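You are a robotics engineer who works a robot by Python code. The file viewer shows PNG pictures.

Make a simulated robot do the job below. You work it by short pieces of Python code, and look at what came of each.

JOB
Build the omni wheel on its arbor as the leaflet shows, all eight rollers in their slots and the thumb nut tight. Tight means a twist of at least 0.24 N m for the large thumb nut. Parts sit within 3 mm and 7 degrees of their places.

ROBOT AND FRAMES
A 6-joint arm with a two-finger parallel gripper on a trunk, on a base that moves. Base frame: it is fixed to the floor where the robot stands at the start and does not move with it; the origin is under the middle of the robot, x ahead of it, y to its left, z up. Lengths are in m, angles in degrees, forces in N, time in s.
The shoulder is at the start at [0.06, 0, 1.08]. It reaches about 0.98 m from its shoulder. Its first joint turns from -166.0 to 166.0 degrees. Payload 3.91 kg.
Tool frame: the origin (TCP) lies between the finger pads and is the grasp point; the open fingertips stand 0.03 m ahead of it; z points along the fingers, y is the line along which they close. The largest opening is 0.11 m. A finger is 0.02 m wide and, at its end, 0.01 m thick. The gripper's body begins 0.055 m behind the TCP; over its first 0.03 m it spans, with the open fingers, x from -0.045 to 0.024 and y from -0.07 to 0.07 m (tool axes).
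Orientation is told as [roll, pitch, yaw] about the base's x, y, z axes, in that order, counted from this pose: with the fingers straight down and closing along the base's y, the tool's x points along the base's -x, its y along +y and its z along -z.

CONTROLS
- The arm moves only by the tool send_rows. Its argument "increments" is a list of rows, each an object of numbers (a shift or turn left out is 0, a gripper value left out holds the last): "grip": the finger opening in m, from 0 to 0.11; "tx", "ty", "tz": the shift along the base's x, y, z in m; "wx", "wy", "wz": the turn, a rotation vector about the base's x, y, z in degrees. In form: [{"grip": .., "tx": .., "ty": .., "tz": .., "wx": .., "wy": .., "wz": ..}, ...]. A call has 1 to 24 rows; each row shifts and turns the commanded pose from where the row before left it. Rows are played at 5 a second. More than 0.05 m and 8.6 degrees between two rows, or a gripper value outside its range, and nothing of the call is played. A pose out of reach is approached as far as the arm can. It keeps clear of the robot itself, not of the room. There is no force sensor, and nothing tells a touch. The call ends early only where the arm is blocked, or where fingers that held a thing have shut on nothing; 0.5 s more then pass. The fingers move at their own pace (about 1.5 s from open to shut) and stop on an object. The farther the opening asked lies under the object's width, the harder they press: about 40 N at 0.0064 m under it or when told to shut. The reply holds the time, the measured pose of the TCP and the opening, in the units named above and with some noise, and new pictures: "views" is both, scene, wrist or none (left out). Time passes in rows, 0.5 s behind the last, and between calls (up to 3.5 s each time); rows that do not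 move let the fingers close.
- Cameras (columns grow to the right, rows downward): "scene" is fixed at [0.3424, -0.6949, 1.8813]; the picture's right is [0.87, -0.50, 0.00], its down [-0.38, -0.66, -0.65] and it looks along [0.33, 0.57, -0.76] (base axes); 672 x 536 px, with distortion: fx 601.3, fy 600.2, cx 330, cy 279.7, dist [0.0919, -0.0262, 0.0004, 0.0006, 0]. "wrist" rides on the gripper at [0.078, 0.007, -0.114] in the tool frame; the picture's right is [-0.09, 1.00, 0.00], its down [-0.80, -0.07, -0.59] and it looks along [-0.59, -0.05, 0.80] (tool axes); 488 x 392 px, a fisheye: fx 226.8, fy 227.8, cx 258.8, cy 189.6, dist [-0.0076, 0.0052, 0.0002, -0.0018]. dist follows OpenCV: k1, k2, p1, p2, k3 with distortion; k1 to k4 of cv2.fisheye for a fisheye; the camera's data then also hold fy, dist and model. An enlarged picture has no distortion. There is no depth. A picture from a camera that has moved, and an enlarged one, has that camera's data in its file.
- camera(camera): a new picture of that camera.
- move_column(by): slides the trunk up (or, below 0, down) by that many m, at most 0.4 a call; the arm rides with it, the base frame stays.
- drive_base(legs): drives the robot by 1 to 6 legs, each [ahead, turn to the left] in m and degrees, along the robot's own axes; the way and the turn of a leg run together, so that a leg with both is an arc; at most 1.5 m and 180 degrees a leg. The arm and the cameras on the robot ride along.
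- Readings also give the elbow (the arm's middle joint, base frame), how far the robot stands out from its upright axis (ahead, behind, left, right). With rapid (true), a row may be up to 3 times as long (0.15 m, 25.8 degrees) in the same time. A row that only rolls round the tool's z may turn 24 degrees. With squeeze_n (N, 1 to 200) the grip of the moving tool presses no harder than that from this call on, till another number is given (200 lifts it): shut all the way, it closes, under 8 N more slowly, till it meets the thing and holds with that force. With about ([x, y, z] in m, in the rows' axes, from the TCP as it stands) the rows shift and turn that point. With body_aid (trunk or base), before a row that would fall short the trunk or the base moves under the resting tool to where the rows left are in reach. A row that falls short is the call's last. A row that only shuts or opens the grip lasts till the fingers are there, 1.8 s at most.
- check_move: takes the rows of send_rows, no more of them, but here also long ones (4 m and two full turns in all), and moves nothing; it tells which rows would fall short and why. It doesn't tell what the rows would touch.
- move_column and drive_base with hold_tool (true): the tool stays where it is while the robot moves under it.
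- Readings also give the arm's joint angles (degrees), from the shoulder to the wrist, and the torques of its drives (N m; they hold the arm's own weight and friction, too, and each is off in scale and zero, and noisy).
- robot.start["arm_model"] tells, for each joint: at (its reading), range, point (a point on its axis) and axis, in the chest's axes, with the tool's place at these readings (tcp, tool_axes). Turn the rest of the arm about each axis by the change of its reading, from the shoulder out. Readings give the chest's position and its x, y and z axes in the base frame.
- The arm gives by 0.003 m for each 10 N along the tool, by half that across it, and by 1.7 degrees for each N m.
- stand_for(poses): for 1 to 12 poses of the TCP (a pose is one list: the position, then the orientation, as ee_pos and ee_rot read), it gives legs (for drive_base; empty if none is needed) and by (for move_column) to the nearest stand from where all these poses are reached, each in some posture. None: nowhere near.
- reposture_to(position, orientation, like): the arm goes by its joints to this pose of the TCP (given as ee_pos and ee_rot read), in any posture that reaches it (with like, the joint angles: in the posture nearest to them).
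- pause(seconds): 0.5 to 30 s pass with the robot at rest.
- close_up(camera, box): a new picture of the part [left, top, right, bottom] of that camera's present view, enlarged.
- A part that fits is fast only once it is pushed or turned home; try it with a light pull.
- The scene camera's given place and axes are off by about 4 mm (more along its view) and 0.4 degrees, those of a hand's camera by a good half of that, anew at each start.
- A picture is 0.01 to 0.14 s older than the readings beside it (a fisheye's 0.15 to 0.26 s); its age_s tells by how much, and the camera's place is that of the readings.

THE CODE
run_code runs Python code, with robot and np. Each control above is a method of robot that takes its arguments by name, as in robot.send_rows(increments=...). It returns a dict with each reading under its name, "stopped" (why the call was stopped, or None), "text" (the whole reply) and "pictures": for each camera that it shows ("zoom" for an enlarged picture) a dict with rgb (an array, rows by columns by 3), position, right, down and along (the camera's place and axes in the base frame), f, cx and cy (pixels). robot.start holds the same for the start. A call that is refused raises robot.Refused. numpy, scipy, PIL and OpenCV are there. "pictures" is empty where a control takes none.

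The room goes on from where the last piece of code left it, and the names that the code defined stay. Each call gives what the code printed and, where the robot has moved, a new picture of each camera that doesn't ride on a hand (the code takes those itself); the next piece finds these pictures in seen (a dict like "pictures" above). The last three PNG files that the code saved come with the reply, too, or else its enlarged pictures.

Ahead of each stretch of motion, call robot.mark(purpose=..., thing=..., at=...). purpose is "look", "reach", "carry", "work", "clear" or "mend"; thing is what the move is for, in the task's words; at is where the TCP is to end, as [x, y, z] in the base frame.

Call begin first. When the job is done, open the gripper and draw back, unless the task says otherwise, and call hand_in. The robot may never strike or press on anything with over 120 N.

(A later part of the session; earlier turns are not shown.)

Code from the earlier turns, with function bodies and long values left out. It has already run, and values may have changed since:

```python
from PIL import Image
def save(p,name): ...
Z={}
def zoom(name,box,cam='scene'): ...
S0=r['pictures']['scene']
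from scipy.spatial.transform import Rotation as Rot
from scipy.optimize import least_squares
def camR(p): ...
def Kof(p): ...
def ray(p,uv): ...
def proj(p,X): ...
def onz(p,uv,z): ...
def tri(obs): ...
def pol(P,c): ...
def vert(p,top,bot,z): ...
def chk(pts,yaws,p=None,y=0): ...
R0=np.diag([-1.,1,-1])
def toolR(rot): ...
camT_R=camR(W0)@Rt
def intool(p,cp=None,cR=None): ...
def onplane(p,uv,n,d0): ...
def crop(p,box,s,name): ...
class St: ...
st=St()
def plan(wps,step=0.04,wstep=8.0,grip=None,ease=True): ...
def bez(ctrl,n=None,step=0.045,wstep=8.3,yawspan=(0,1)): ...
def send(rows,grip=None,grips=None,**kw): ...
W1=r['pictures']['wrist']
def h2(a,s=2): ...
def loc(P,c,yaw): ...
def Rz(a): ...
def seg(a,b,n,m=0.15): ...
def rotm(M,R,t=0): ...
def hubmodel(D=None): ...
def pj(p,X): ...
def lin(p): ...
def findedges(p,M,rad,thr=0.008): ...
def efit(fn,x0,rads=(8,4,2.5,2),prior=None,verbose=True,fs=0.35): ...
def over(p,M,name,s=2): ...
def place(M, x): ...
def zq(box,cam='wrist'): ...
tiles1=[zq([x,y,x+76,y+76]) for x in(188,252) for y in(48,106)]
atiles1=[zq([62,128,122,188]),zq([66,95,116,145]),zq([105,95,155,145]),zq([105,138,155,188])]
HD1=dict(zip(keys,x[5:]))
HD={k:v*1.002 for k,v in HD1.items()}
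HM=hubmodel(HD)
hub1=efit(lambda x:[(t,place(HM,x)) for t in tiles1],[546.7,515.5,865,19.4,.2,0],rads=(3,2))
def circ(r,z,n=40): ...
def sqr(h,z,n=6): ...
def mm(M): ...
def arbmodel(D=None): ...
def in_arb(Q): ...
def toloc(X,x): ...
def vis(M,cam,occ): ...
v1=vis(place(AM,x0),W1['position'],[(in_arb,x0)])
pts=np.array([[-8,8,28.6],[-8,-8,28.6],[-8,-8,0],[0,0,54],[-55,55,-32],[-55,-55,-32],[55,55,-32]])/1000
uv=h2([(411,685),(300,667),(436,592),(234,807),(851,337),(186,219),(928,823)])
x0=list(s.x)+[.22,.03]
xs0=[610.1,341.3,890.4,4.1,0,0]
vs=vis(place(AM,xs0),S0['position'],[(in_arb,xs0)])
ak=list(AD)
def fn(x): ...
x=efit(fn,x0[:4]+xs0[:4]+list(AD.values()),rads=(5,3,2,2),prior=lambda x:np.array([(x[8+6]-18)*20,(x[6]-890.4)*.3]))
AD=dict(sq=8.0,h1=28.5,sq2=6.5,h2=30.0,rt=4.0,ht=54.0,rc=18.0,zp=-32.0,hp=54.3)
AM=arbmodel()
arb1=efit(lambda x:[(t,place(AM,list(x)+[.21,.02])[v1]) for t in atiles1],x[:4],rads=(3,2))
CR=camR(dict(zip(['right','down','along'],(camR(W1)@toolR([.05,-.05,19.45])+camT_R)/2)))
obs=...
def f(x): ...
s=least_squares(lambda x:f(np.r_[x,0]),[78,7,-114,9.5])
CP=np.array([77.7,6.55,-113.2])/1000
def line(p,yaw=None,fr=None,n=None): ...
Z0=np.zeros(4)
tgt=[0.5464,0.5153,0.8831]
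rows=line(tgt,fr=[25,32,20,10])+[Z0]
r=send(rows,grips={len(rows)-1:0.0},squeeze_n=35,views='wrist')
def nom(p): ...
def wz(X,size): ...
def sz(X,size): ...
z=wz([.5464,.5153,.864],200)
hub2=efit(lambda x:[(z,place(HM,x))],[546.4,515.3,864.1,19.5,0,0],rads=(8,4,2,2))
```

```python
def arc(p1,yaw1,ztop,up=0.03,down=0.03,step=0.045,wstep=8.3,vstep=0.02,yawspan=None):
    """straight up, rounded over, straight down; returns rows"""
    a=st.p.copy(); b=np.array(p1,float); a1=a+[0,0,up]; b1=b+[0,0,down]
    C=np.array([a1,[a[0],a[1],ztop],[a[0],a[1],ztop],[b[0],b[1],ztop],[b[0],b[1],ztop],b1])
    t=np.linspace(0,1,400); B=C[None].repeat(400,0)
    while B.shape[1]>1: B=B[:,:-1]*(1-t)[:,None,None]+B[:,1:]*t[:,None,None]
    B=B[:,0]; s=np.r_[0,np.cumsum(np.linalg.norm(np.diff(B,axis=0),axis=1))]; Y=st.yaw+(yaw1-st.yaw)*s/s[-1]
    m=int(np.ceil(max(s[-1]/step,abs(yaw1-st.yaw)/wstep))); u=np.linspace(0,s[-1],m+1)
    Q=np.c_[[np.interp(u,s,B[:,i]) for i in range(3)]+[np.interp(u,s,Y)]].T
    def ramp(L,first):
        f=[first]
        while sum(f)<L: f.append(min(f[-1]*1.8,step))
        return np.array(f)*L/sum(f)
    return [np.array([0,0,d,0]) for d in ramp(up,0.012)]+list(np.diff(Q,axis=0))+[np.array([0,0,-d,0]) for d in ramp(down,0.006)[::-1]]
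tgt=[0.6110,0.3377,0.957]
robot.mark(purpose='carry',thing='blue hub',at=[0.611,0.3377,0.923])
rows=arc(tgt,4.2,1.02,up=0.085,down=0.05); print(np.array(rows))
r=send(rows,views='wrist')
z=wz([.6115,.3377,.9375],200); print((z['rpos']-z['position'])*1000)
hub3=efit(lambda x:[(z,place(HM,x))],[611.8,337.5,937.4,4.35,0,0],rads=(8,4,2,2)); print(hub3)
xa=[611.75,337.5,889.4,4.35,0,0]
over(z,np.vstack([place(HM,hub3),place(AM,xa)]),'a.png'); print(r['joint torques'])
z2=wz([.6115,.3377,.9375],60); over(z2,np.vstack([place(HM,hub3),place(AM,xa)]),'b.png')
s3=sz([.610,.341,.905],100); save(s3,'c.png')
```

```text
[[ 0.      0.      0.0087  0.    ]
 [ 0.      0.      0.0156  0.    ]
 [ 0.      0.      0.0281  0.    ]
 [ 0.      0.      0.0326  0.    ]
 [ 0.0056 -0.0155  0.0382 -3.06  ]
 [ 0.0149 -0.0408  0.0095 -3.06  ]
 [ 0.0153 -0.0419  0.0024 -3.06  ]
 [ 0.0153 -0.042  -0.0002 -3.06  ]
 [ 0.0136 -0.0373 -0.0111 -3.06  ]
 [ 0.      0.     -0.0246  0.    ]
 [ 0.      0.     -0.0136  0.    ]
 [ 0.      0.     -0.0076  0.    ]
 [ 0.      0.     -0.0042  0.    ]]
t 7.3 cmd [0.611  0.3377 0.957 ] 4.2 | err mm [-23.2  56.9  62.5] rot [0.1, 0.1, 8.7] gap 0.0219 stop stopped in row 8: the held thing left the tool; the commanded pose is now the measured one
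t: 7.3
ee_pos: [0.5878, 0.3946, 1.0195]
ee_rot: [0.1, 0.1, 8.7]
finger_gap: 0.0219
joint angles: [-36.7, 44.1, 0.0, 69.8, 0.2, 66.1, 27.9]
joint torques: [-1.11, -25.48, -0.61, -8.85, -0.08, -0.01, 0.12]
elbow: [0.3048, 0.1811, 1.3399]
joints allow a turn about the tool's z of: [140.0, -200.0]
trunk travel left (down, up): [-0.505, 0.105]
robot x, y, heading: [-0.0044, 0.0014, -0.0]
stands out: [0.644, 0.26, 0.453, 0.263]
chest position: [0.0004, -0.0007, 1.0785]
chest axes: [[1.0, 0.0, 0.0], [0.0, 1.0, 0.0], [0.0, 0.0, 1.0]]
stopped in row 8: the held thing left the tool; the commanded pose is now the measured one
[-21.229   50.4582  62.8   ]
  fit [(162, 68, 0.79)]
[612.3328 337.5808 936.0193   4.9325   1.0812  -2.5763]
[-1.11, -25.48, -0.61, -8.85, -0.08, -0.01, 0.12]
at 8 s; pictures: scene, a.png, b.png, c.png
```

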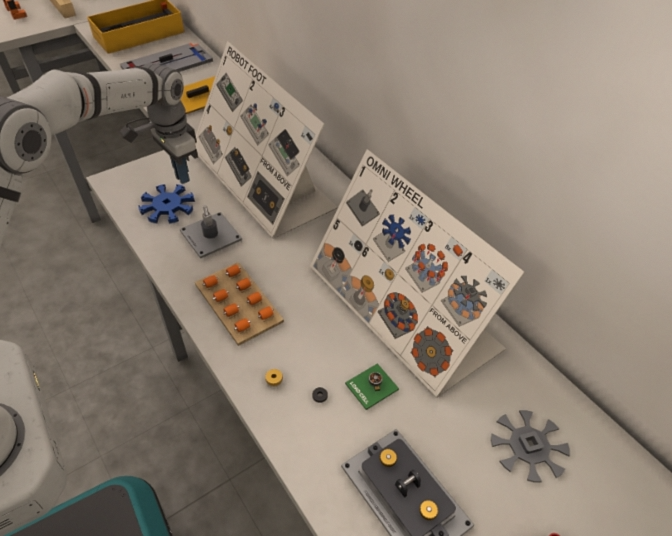

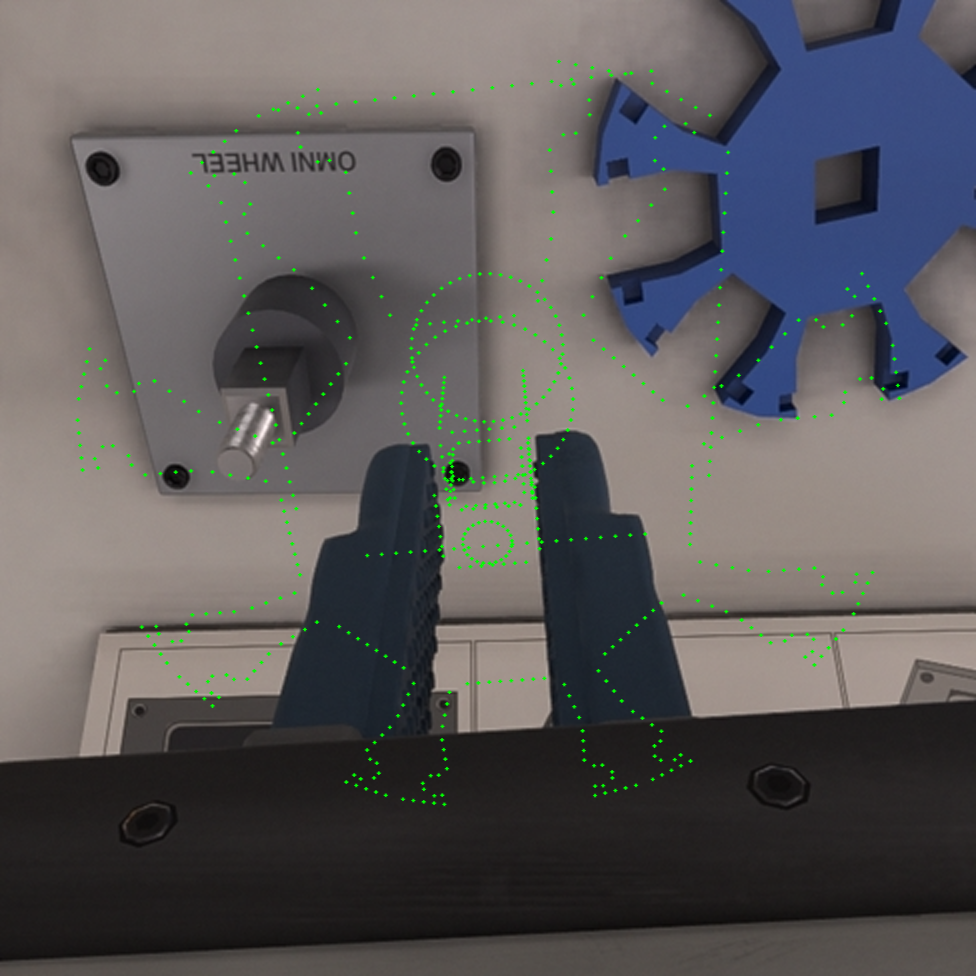

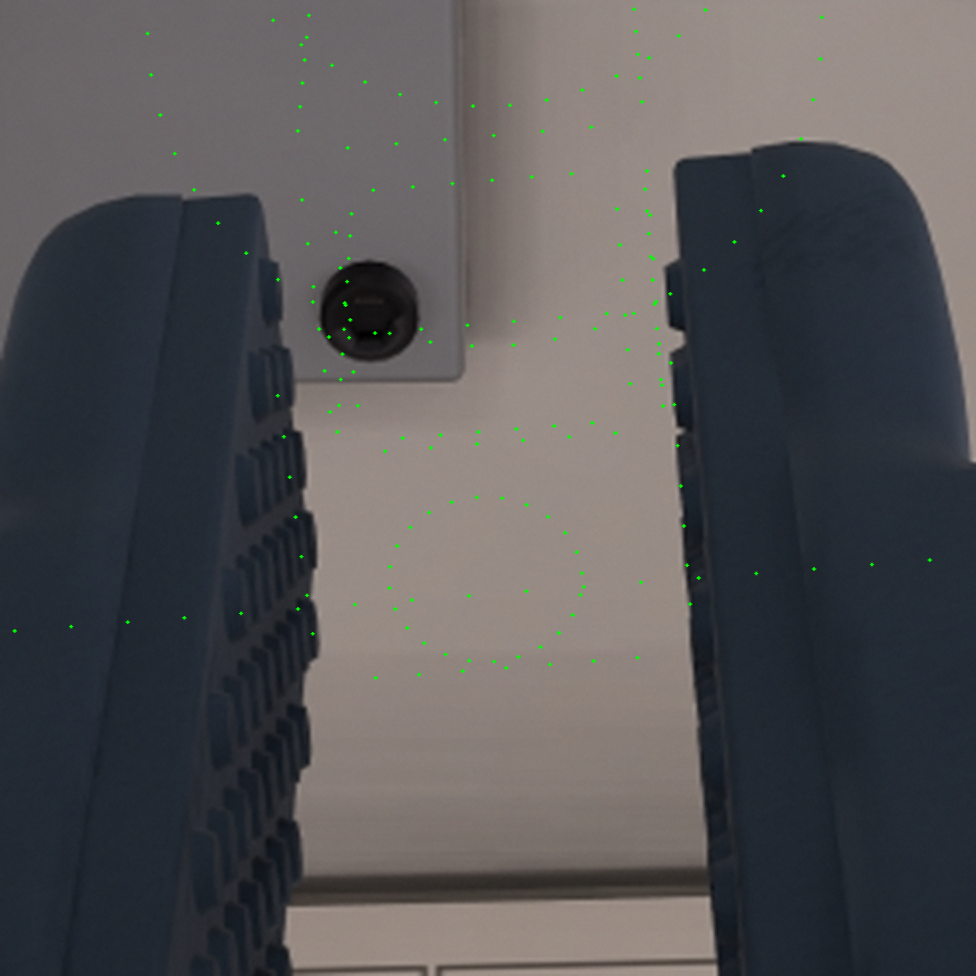

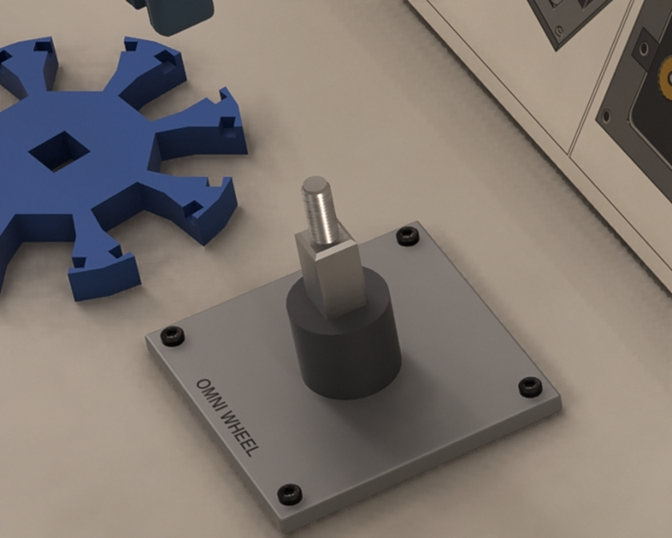

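```python
def resync(r):
    st.p=np.array(r['ee_pos'],float); st.yaw=st.yaw+((r['ee_rot'][2]-st.yaw+180)%360-180)
resync(r)
p=robot.camera(camera='wrist')['pictures']['wrist']; Image.fromarray(p['rgb']).resize((976,784),Image.LANCZOS).save('w.png')
def tcp_from(p): 
    R=(CR.T@camR(p)).T; return p['position']-R@np.array([.078,.007,-.114])
print(tcp_from(p),st.p); st.p=(tcp_from(p)+st.p)/2
za=wz([.6117,.3375,.885],120)
def fitarb(pics,x0,occ=(),tilt=(0,0),rads=(10,5,3,2)):
    v=vis(place(AM,x0),pics[0]['position'],[(in_arb,x0)]+list(occ))
    if tilt is None: return efit(lambda x:[(t,place(AM,x)[v]) for t in pics],x0,rads=rads)
    return np.r_[efit(lambda x:[(t,place(AM,list(x)+list(tilt))[v]) for t in pics],x0[:4],rads=rads),tilt]
a4=fitarb([za],xa); print(a4); a4b=fitarb([za,wz([.6117,.3375,.905],60)],a4,tilt=None,rads=(3,2,2)); print(a4b)
c=onz(z,h2([(847,186)]),0)  # direction only
zc=nom({**z,'position':z['rpos']}); sq=onz(zc,h2([(815,159),(879,146),(877,211),(815,224)]),0.864); c=sq.mean(0); print(c,pol(sq,c))
zh=wz(c,130); y0=(pol(sq,c)[:,1]-45)%90
h4=efit(lambda x:[(zh,place(HM,x))],list(c*1000)+[y0.mean(),0,0]); print(h4); over(zh,place(HM,h4),'a.png')
s4=sz(c,90); save(s4,'b.png')
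```

```text
[0.5896 0.394  1.0188] [0.5878 0.3946 1.0195]
  fit [(217, 193, 0.2)]
[610.9376 338.1098 889.7277   4.4772   0.       0.    ]
  fit [(218, 188, 0.23), (162, 138, 0.22)]
[611.0434 338.1494 889.6346   4.3454   0.0444  -0.1251]
[0.5582 0.4896 0.864 ] [[  11.8 -119.9]
 [  11.6  150.3]
 [  11.8   60.7]
 [  11.7  -29.5]]
  fit [(396, 392, 0.08)]
[558.326  489.8026 863.3578  15.7502   0.1919   0.0277]
at 8 s; pictures: w.png, a.png, b.png
```

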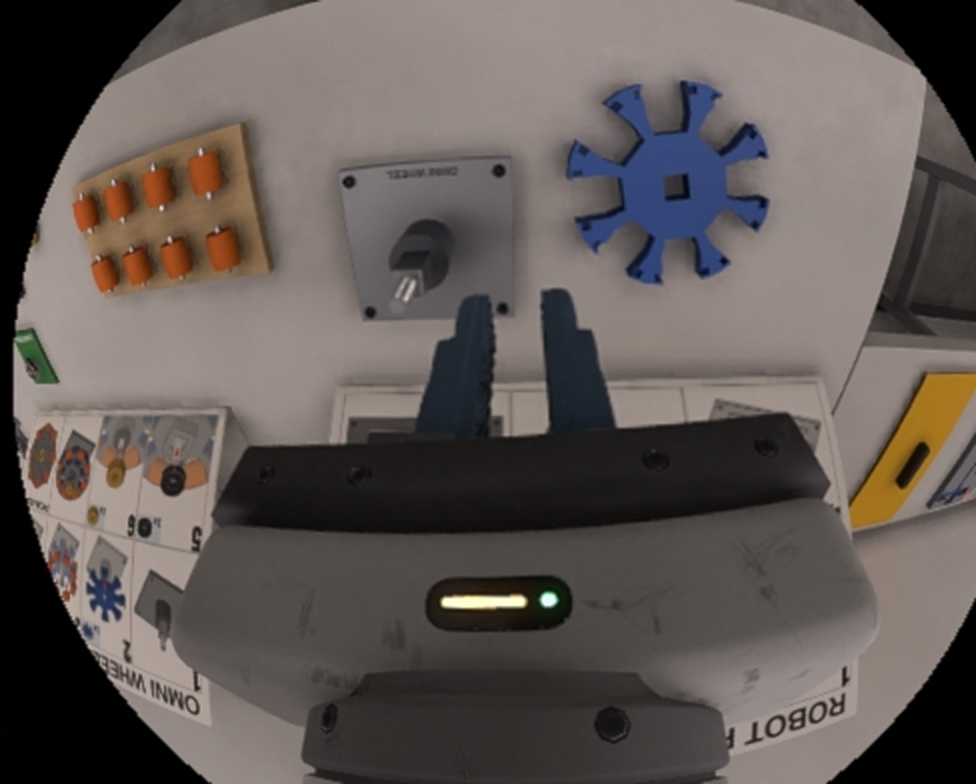

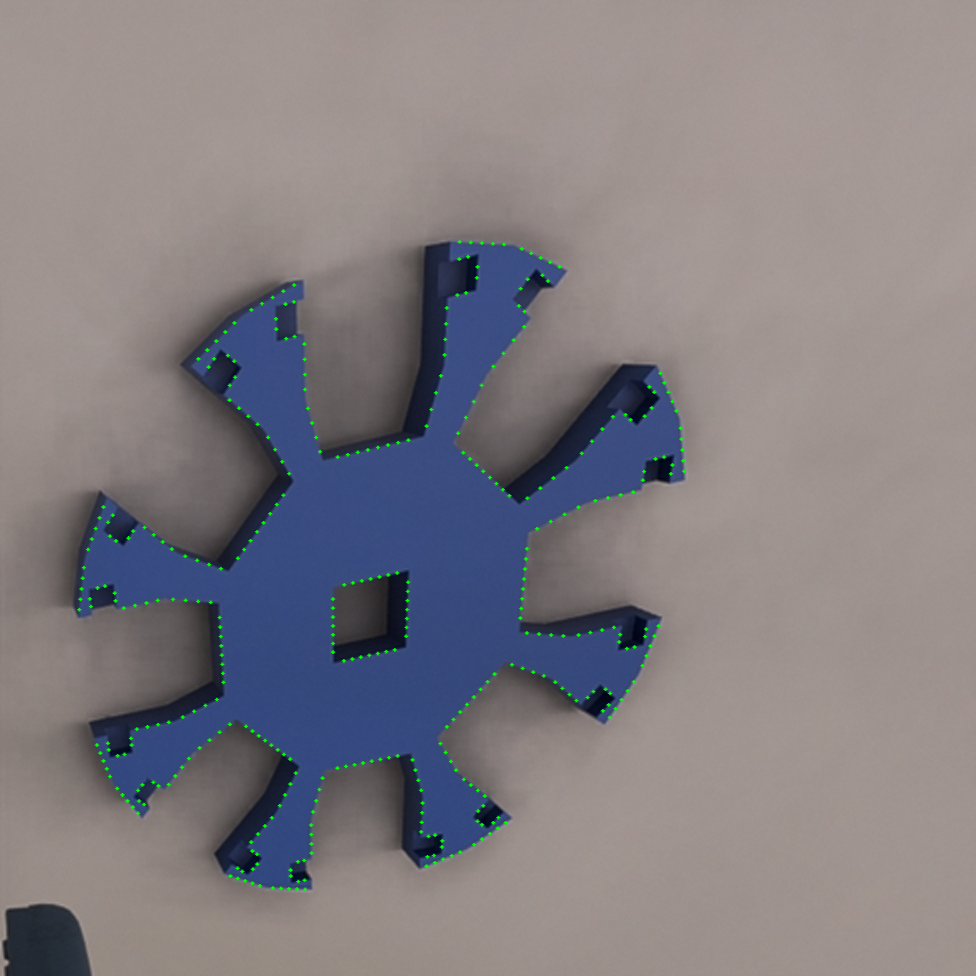

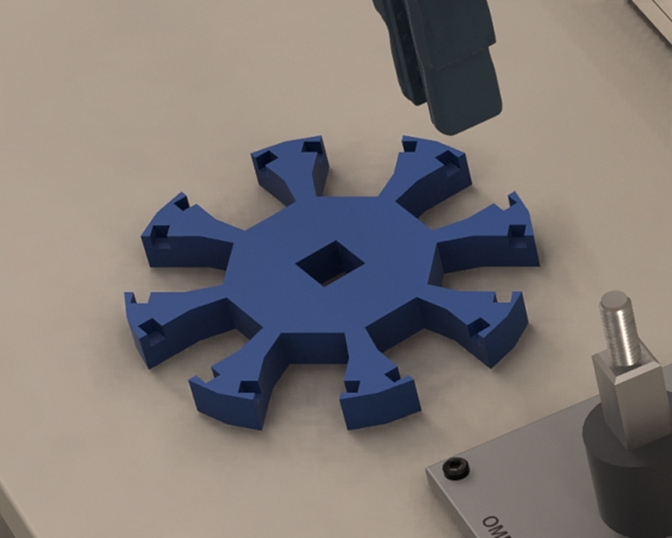

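```python
rz4=[wz([.58,.165,.87],70),wz([.585,.07,.87],56)]
# hub thickness and slot depth from the scene picture
hs=efit(lambda x:[(s4,place(HM,x))],list(onz(s4,[(330,263.5)],0.869)[0]*1000)+[15.6,0,.36],rads=(5,3,2)); print(hs)
e=np.vstack([seg((HD['tip'],s*HD['gw'],0),(HD['ro']*np.cos(np.pi/8),s*HD['ro']*np.sin(np.pi/8),0),5) for s in(1,-1)]); e=mm([rotm(e,Rz(a)) for a in(-90,-135)])
print(efit(lambda x:[(s4,place(e-[0,0,x[0]/1000,0,0,0],hs))],[14.],rads=(4,2)))
tgt=[0.5583,0.4895,0.8815]
robot.mark(purpose='mend',thing='blue hub',at=tgt)
rows=bez([(0.5583,0.4895,1.02),(0.5583,0.4895,1.0),(0.5583,0.4895,0.9115,15.7)],step=0.035)
rows+=[np.array([0,0,-d,0]) for d in(.015,.01,.005)]
r=send(rows,grip=0.082,squeeze_n=200)
z=wz([.5583,.4895,.864],200); print((z['rpos']-z['position'])*1000)
hub2=efit(lambda x:[(z,place(HM,x))],h4,rads=(12,6,3,2,2)); print(hub2); over(z,place(HM,hub2),'a.png'); print(r['joint torques'])
```

```text
fit [(396, 393, 0.09)]
[556.0212 487.48   870.4751  15.5203  -0.011    0.378 ]
  fit [(20, 20, 0.04)]
[13.9214]
t 10.2 cmd [0.5583 0.4895 0.8815] 15.7 | err mm [-1.3  0.3  1.6] rot [-0.1, 0.2, 15.9] gap 0.0819 stop None
[0.5736 0.92   1.4   ]
  fit [(306, 292, 0.12)]
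[559.2863 490.2898 861.9598  15.624    0.3632  -0.011 ]
[-0.56, -29.18, -0.35, -7.96, -0.07, -0.15, 0.06]
at 10 s; pictures: scene, a.png
```

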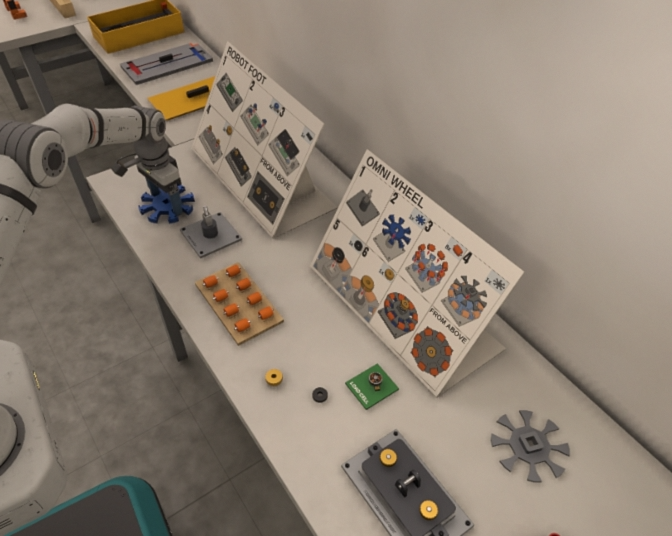

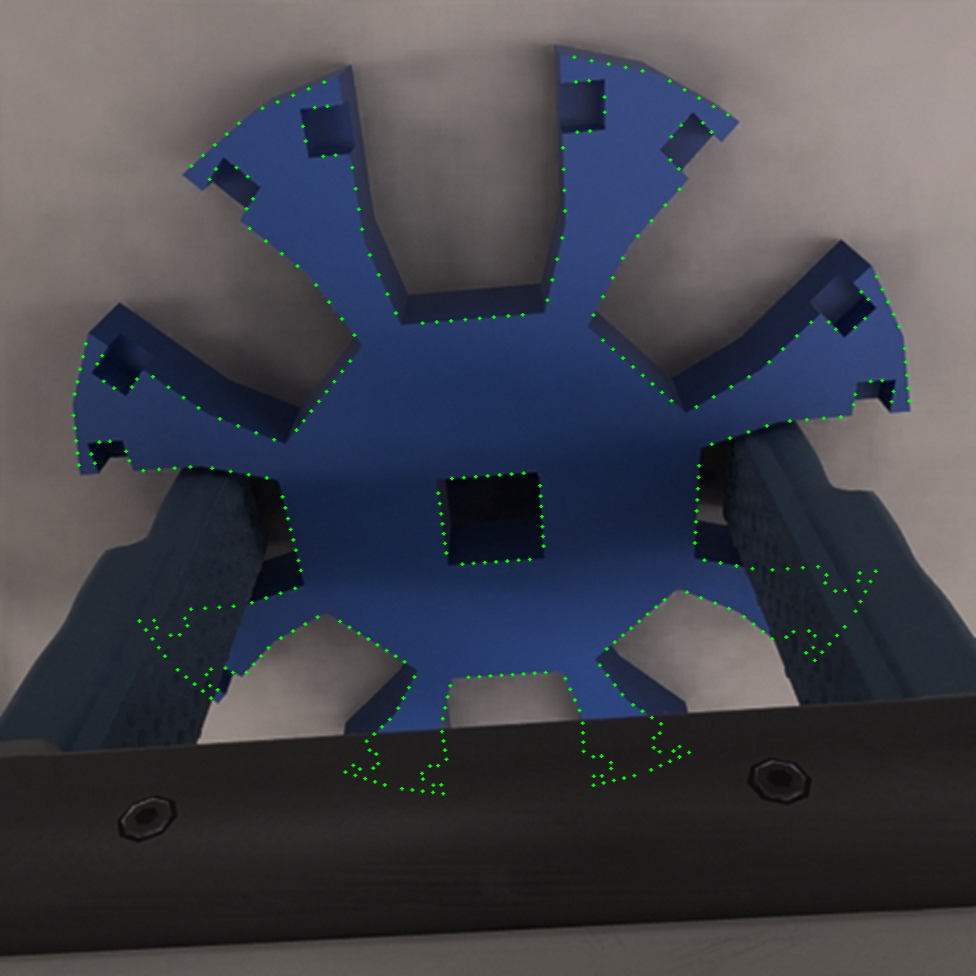

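```python
st.p=st.p+np.array([-0.0005,-0.0003,0.0014])
tgt=st.p+[0.0005,0.0007,-0.0022]
robot.mark(purpose='mend',thing='blue hub',at=list(tgt))
r=send(line(tgt,n=1)+[Z0,Z0,Z0],grips={1:0.0})
def inhand(x):
    d=np.array(x[:3])-st.p*1000; return np.r_[Rz(-st.yaw)@d,x[3]-st.yaw,x[4:]].round(2)
def hubnow(dz=-17.3):
    X=st.p+[0,0,dz/1000]; z=wz(X,200)
    x=efit(lambda x:[(z,place(HM,x))],list(X*1000)+[st.yaw,0,0],rads=(12,6,3,2,2)); print(inhand(x),'read-cmd',((tcp_from({**z,'position':z['rpos']})-st.p)*1000).round(1)); return x,z
x,z=hubnow(); print(r['joint torques']); save(sz(st.p,90),'b.png')
robot.mark(purpose='carry',thing='blue hub',at=[0.611,0.3377,0.921])
r=send(line(st.p+[0,0,.008],fr=[1,2,1]))
x,z=hubnow(); print(r['joint torques']); over(z,place(HM,x),'a.png'); save(sz(st.p,90),'c.png')
```

```text
t 11.4 cmd [0.5583 0.4899 0.8807] 15.7 | err mm [ 1.   1.2 -1.1] rot [0.2, -0.1, 15.8] gap 0.0674 stop None
  fit [(293, 260, 0.1)]
[ -0.14  -0.25 -17.24   0.23  -0.01   0.23] read-cmd [-0.2 -0.7 -0.6]
[-0.68, -28.31, -0.39, -8.0, -0.21, -0.2, 0.12]
t 12.5 cmd [0.5583 0.4899 0.8887] 15.7 | err mm [ 0.3  0.4 -0.1] rot [0.2, -0.1, 15.8] gap 0.0674 stop None
  fit [(292, 264, 0.11)]
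[ -0.14  -0.25 -17.24   0.23  -0.02   0.24] read-cmd [ 1.   0.4 -1. ]
[-0.57, -28.75, -0.37, -8.52, -0.04, 0.03, 0.06]
at 12 s; pictures: scene, b.png, a.png, c.png
```

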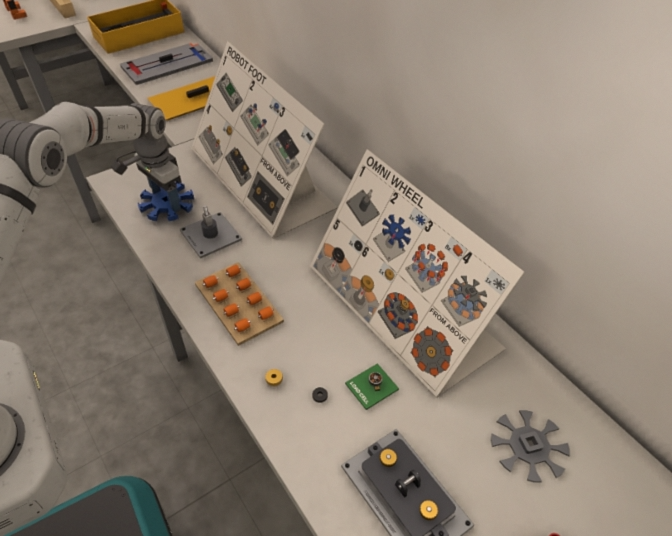

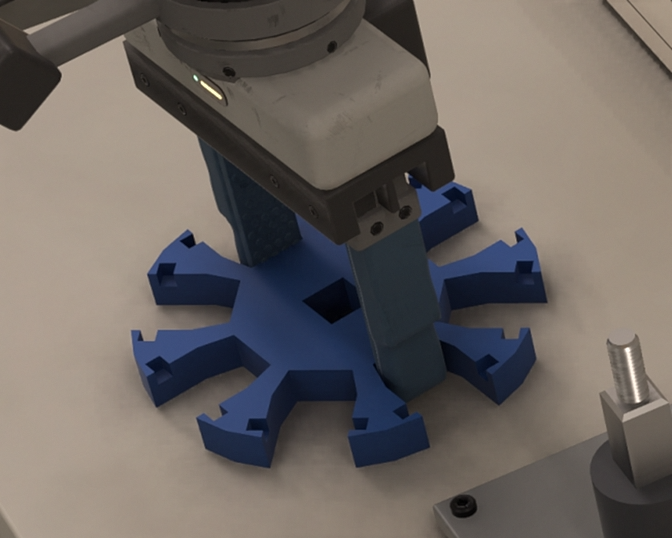

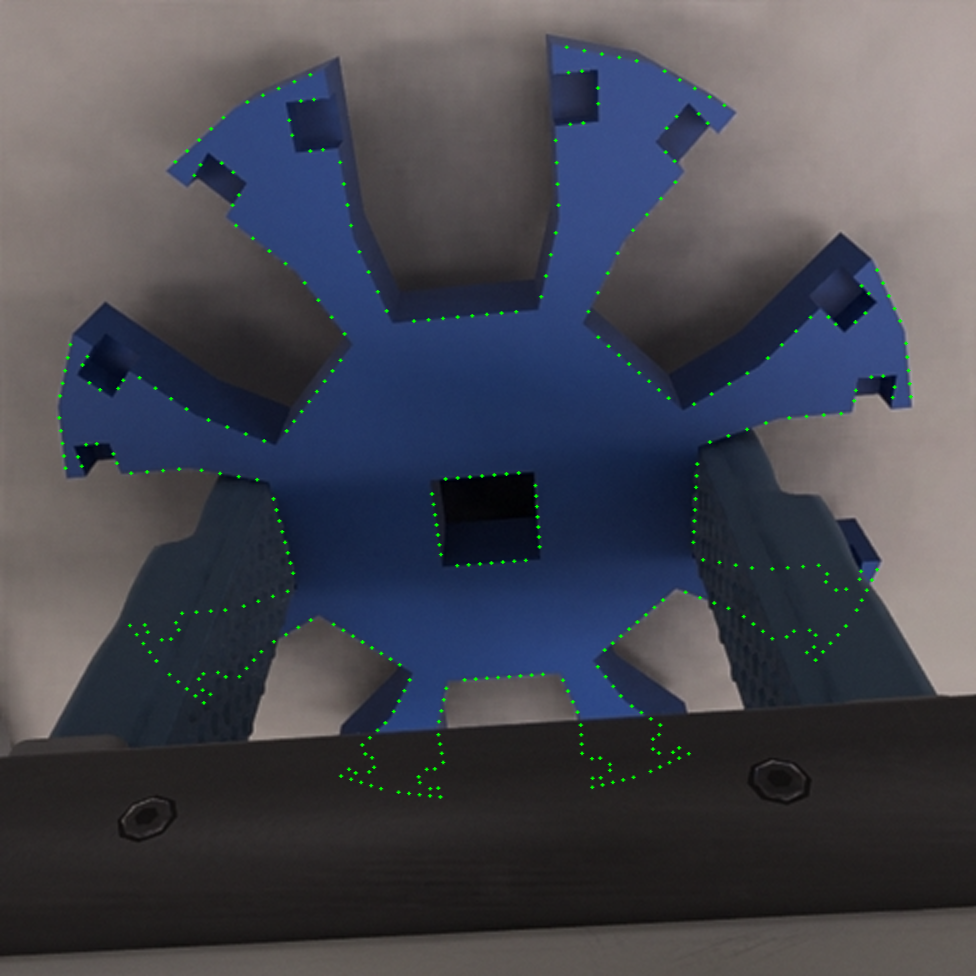

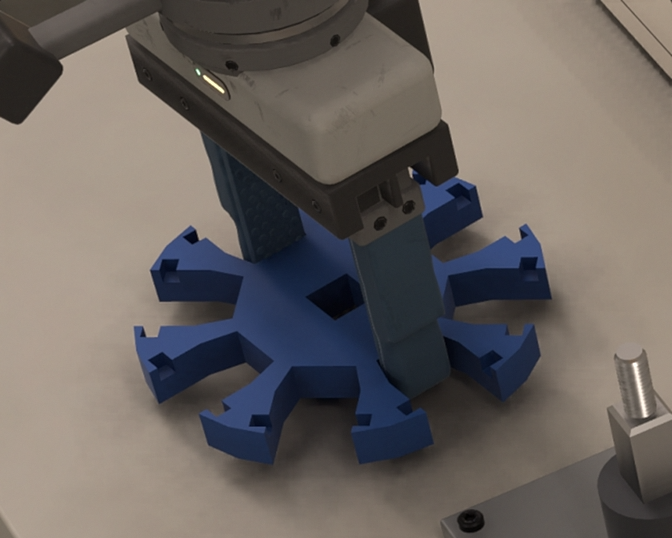

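```python
s=sz(st.p+[0,-0.02,-0.03],45); im=np.clip((s['rgb']/255.)**0.6*300,0,255).astype(np.uint8); crop(im,(0,0,672,538),2,'a.png')
```

```text
at 12 s; pictures: a.png
```

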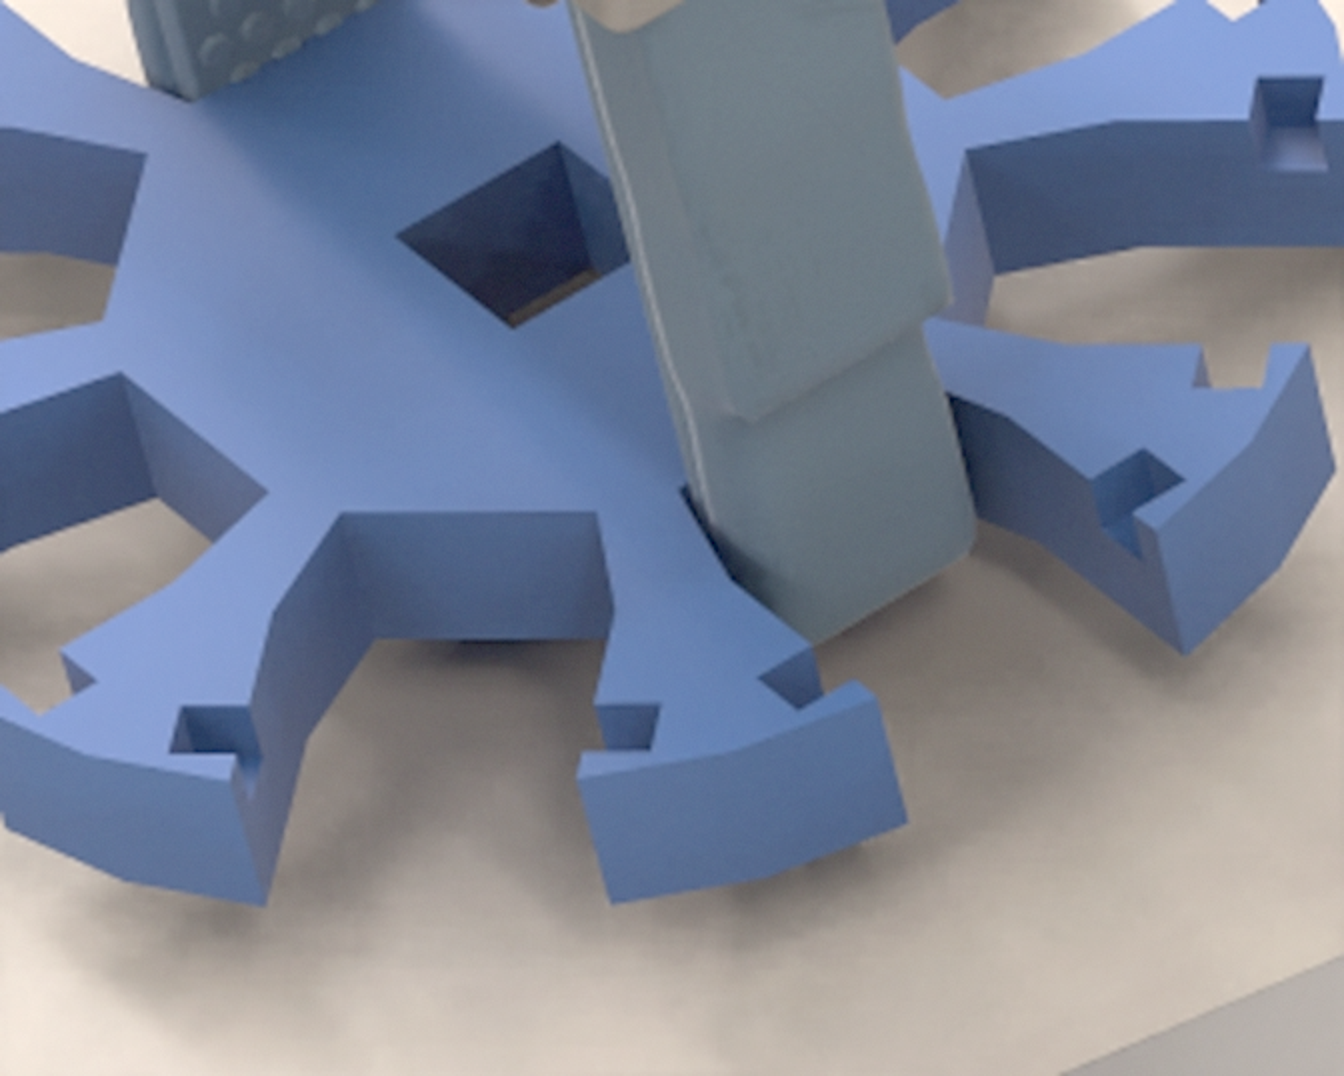

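```python
def smooth(ctrl,yaw1,v=0.035,acc=0.009,wstep=8.3,yawspan=(0.1,0.9),vend=0.004):
    """rows along a Bezier with eased speed"""
    C=np.array([st.p]+[np.array(c,float) for c in ctrl]); t=np.linspace(0,1,1500); B=C[None].repeat(len(t),0)
    while B.shape[1]>1: B=B[:,:-1]*(1-t)[:,None,None]+B[:,1:]*t[:,None,None]
    return along(B[:,0],yaw1,v,acc,wstep,yawspan,vend)
def along(B,yaw1,v=0.035,acc=0.009,wstep=8.3,yawspan=(0.1,0.9),vend=0.004):
    s=np.r_[0,np.cumsum(np.linalg.norm(np.diff(B,axis=0),axis=1))]; L=s[-1]
    Y=st.yaw+(yaw1-st.yaw)*np.clip((s/L-yawspan[0])/(yawspan[1]-yawspan[0]),0,1)
    sm=(s[1:]+s[:-1])/2; vv=np.minimum(v,np.sqrt(vend**2*0.25+2*acc*np.minimum(sm,L-sm)))
    cost=np.r_[0,np.cumsum(np.maximum(np.diff(s)/vv,np.abs(np.diff(Y))/wstep))]
    m=int(np.ceil(cost[-1])); u=np.linspace(0,cost[-1],m+1)
    Q=np.c_[[np.interp(u,cost,B[:,i]) for i in range(3)]+[np.interp(u,cost,Y)]].T
    return list(np.diff(Q,axis=0))
def hop(p1,yaw1,z0,ztop,z1,**kw):
    """straight up to z0, arch (control height ztop), straight down from z1"""
    a=st.p.copy(); b=np.array(p1,float); z0=max(z0,a[2]); z1=max(z1,b[2])
    C=np.array([[a[0],a[1],z0],[a[0],a[1],ztop],[b[0],b[1],ztop],[b[0],b[1],z1]]); t=np.linspace(0,1,800); B=C[None].repeat(len(t),0)
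    while B.shape[1]>1: B=B[:,:-1]*(1-t)[:,None,None]+B[:,1:]*t[:,None,None]
    B=B[:,0]; La=np.linalg.norm(np.diff(B,axis=0),axis=1).sum(); L=La+z0-a[2]+z1-b[2]
    B=np.vstack([np.linspace(a,B[0],200),B,np.linspace(B[-1],b,200)])
    return along(B,yaw1,yawspan=((z0-a[2])/L,(z0-a[2]+La)/L),**kw)
tgt=[0.6113,0.3383,0.954]
rows=hop(tgt,4.15,0.93,1.02,0.981,v=0.028,acc=0.007); print(np.c_[np.cumsum(rows,0)+np.r_[st.p,st.yaw]])
r=send(rows)
if not r['stopped']:
    x,z=hubnow(); hub3=x
    xa=[611.1,338.1,889.6,4.35,0,0]
    z2=wz([.6111,.3381,.9375],60); over(z2,np.vstack([place(HM,hub3),place(AM,xa)]),'b.png')
    over(z,np.vstack([place(HM,hub3),place(AM,xa)]),'a.png'); print(r['joint torques'])
    s3=sz([.610,.341,.905],100); save(s3,'c.png')
```

```text
[[ 0.5583  0.4899  0.8938 15.7   ]
 [ 0.5583  0.4899  0.9054 15.7   ]
 [ 0.5583  0.4899  0.9233 15.7   ]
 [ 0.559   0.4878  0.9475 14.7313]
 [ 0.5631  0.4762  0.971  13.2598]
 [ 0.5698  0.457   0.9882 11.7884]
 [ 0.5779  0.4339  0.999  10.317 ]
 [ 0.5865  0.4092  1.0046  8.8455]
 [ 0.5953  0.3839  1.0056  7.3741]
 [ 0.604   0.3591  1.0012  5.9027]
 [ 0.6106  0.3402  0.9882  4.5677]
 [ 0.6113  0.3383  0.9707  4.15  ]
 [ 0.6113  0.3383  0.9591  4.15  ]
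 [ 0.6113  0.3383  0.954   4.15  ]]
t 15.7 cmd [0.6113 0.3383 0.954 ] 4.15 | err mm [-0.5  0.7 -1.7] rot [0.4, 0.2, 4.3] gap 0.0674 stop None
  fit [(292, 265, 0.11)]
[ -0.13  -0.25 -17.29   0.23   0.03   0.27] read-cmd [ 2.  -1.1 -1.1]
[-0.58, -26.9, -0.1, -8.33, -0.03, -0.04, 0.05]
at 16 s; pictures: scene, b.png, a.png, c.png
```

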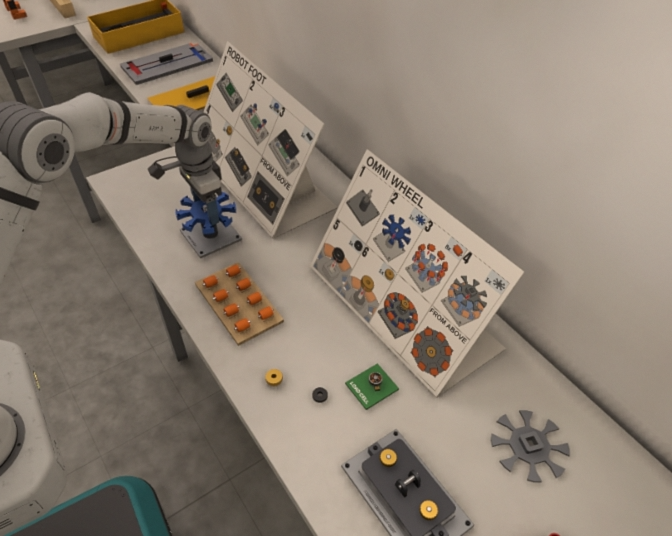

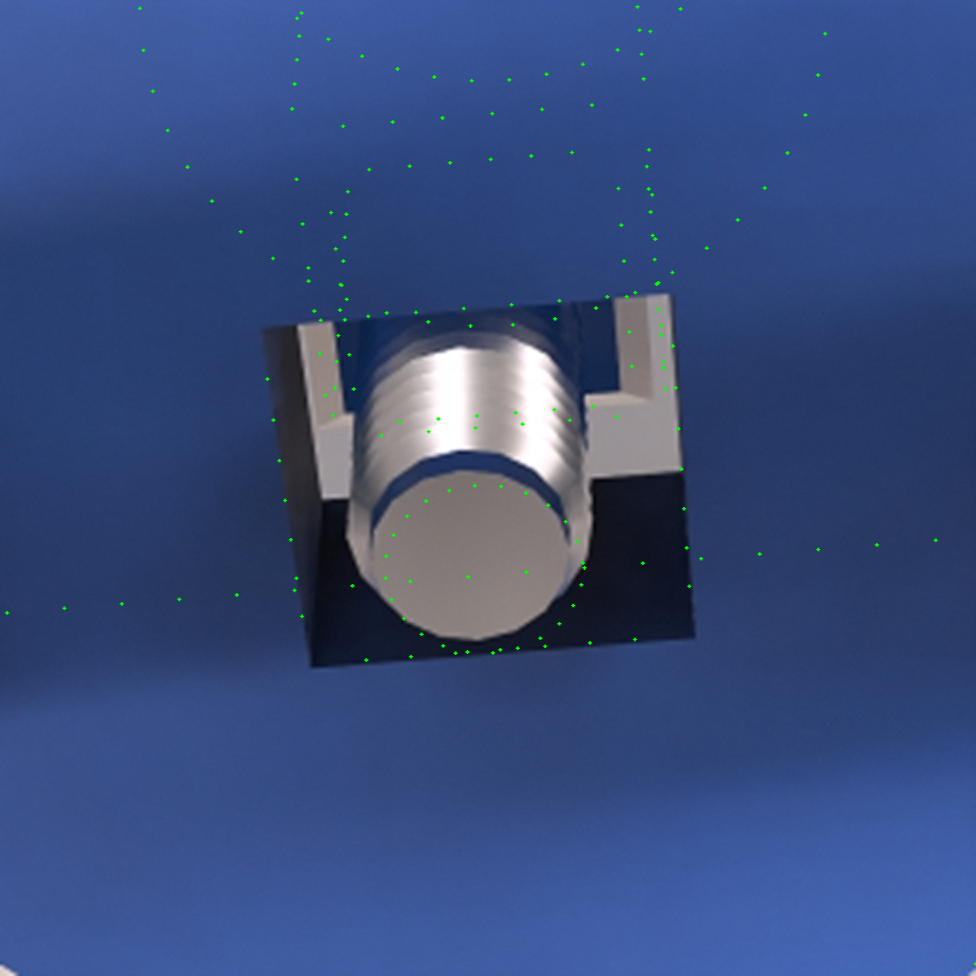

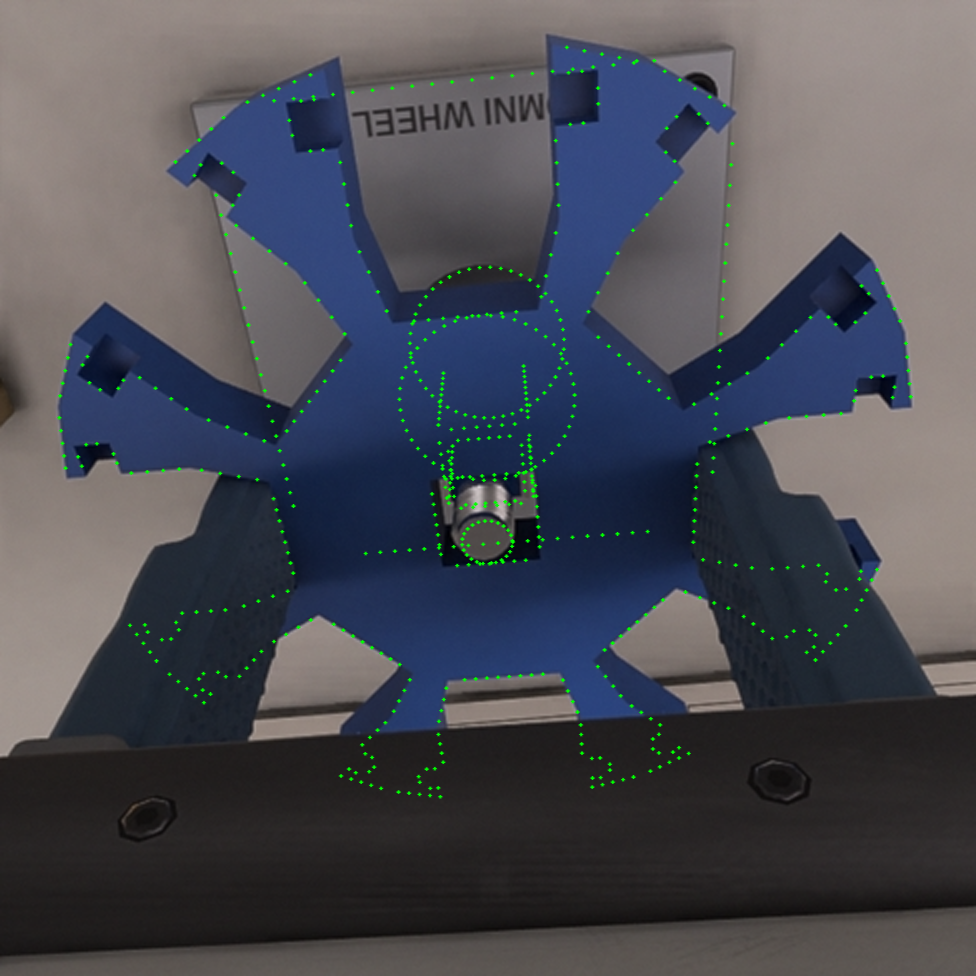

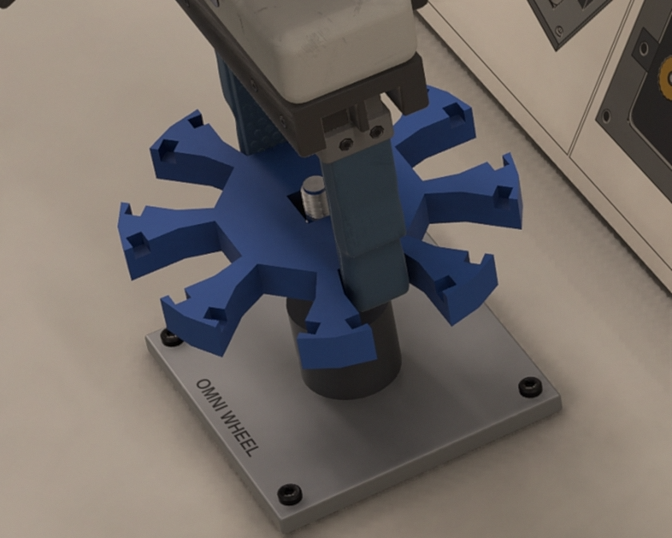

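```python
from matplotlib.path import Path as MP
```

```text
Traceback (most recent call last):
  File "code24", line 1, in <module>
    from matplotlib.path import Path as MP
ModuleNotFoundError: No module named 'matplotlib'
at 16 s; pictures: none, as the robot has not moved
```

```python
def in_hub(Q,m=0.0,zlo=-14.,zhi=-0.1):
    a=np.arctan2(Q[...,1],Q[...,0]); a=(a+np.pi/8)%(np.pi/4)-np.pi/8; r=np.hypot(Q[...,0],Q[...,1]); x=r*np.cos(a); y=abs(r*np.sin(a))
    gap=(x>34+m)&(y<np.interp(x,[34,46],[10.45,14])-m)
    return (r<67.8+m)&~gap&(Q[...,2]<zhi)&(Q[...,2]>zlo)
occH=lambda Q:in_hub(Q,0.7,-14.3,0.3)
xa0=[610.6,337.55,889.6,4.35,0,0]
aw=fitarb([z,z2],xa0,occ=[(occH,hub3)],rads=(4,2,2)); print(aw,hub3)
aw6=fitarb([z,z2],xa0,occ=[(occH,hub3)],tilt=None,rads=(4,2,2)); print(aw6)
# scene: arbor pose (fixed for good), at a fixed depth
vs=vis(place(AM,xs0),S0['position'],[(in_arb,xs0)])
xx=efit(lambda x:[(Z['arbor'],place(AM,[x[0],x[1],893.5,x[2],0,.37])[vs])],[609.2,338.2,4.1],rads=(4,2,2)); ARS=np.array([xx[0],xx[1],893.5,xx[2],0,.37]); print(ARS)
def Rof(x): return Rot.from_euler('xy',x[4:6],degrees=True).as_matrix()@Rz(x[3])
def fromR(t,R):
    e=Rot.from_matrix(R).as_euler('zxy',degrees=True); return np.r_[t,e]
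def comp(a,b): return fromR(np.array(a[:3])+Rof(a)@np.array(b[:3]),Rof(a)@Rof(b))
def inv(a): return fromR(-Rof(a).T@np.array(a[:3]),Rof(a).T)
v=vis(place(AM,aw),z['position'],[(in_arb,aw),(occH,hub3)])
rel=efit(lambda x:[(s3,place(HM,comp(ARS,x)))]+[(t,place(AM,comp(hub3,inv(x)))[v]) for t in(z,z2)],comp(inv(aw),hub3),rads=(3,2,2)); print('hub in arbor frame',rel, np.sqrt(np.diag(efit.cov))*.2); print(comp(hub3,inv(rel)))
over(z2,place(AM,comp(hub3,inv(rel)))[v],'a.png')
```

```text
fit [(65, 57, 0.18), (23, 18, 0.34)]
[610.5028 337.5257 889.4792   3.9944   0.       0.    ] [611.1884 338.0442 936.7139   4.3753   0.0268   0.2664]
  fit [(65, 60, 0.14), (24, 15, 0.44)]
[610.4395 337.5609 889.6967   4.0574   0.0615  -0.0816]
  fit [(221, 182, 0.23)]
[609.1626 338.3349 893.5      3.5378   0.       0.37  ]
  fit [(247, 85, 0.9), (65, 52, 0.29), (23, 9, 0.77)]
hub in arbor frame [ 1.106   0.3781 46.4304 -0.0647 -0.057   0.5671] [0.0097 0.0085 0.0152 0.0194 0.0134 0.0158]
[610.3538 337.685  890.2777   4.439    0.1275  -0.2946]
at 16 s; pictures: a.png
```

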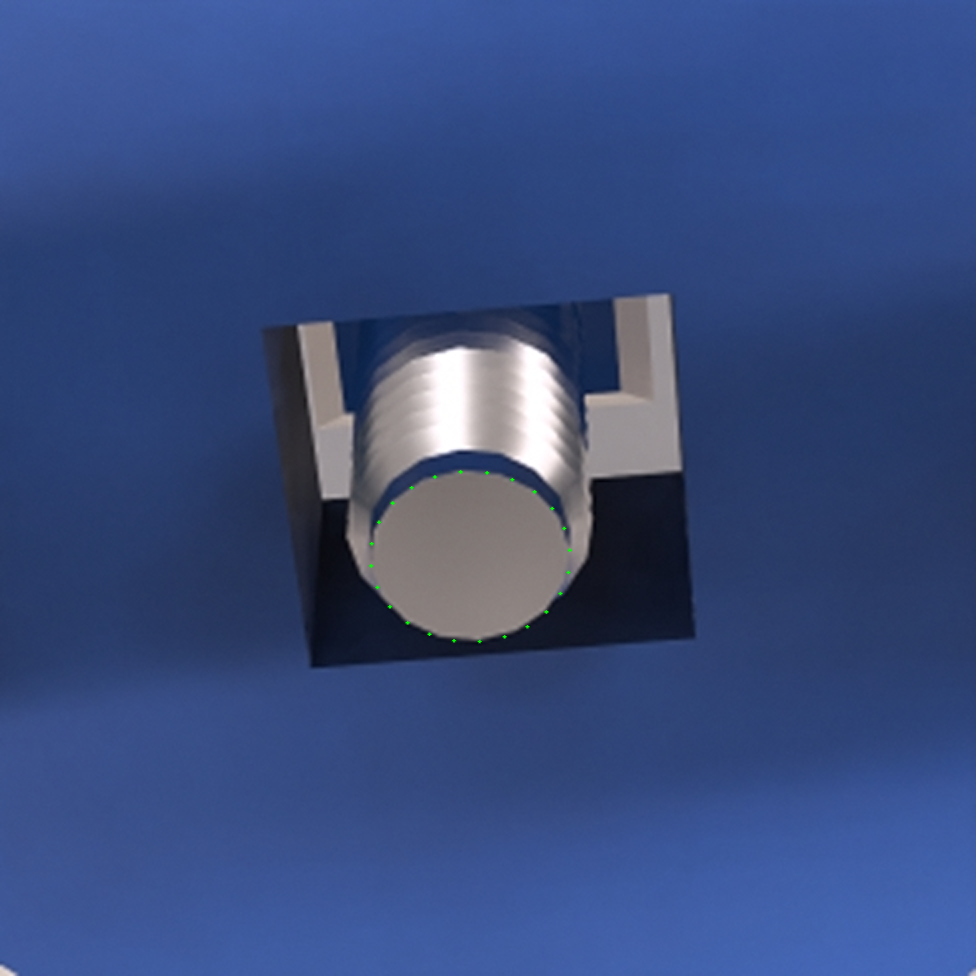

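```python
def inframe(p,x):
    R=Rof(x); q=dict(p); q['position']=R.T@(p['position']-np.array(x[:3])/1000)
    q['right'],q['down'],q['along']=np.array([p['right'],p['down'],p['along']])@R; return q
hs=efit(lambda x:[(s3,place(HM,x))],[610,339,940.7,4.3,0,.5],rads=(6,4,2,2)); print(hs); over(s3,place(HM,hs),'a.png')
TIP=mm([circ(4,0,32)])
ps=[inframe(z2,hub3),inframe(s3,hs)]
t=efit(lambda x:[(p,place(TIP,list(x)+[0])) for p in ps],[-.6,-.5,6.8],rads=(3,2,1.5)); print(t)
print(tri([(ps[0],h2((470.5,555.5))),(ps[1],(313.3,184.3))]))
over(ps[1],place(TIP,list(t)+[0]),'b.png',6); Image.open('b.png').crop((1600,900,2200,1500)).save('b.png')
```

```text
fit [(338, 321, 0.11)]
[609.2853 336.0359 941.6643   4.2988   0.1486   0.6758]
  fit [(31, 24, 0.36), (26, 19, 0.36)]
[-0.9164 -0.4583  7.044 ]
(array([-0.0012, -0.0003,  0.0079]), [array([0.7, 2.7]), array([-0.4,  0.5])])
at 16 s; pictures: a.png, b.png
```

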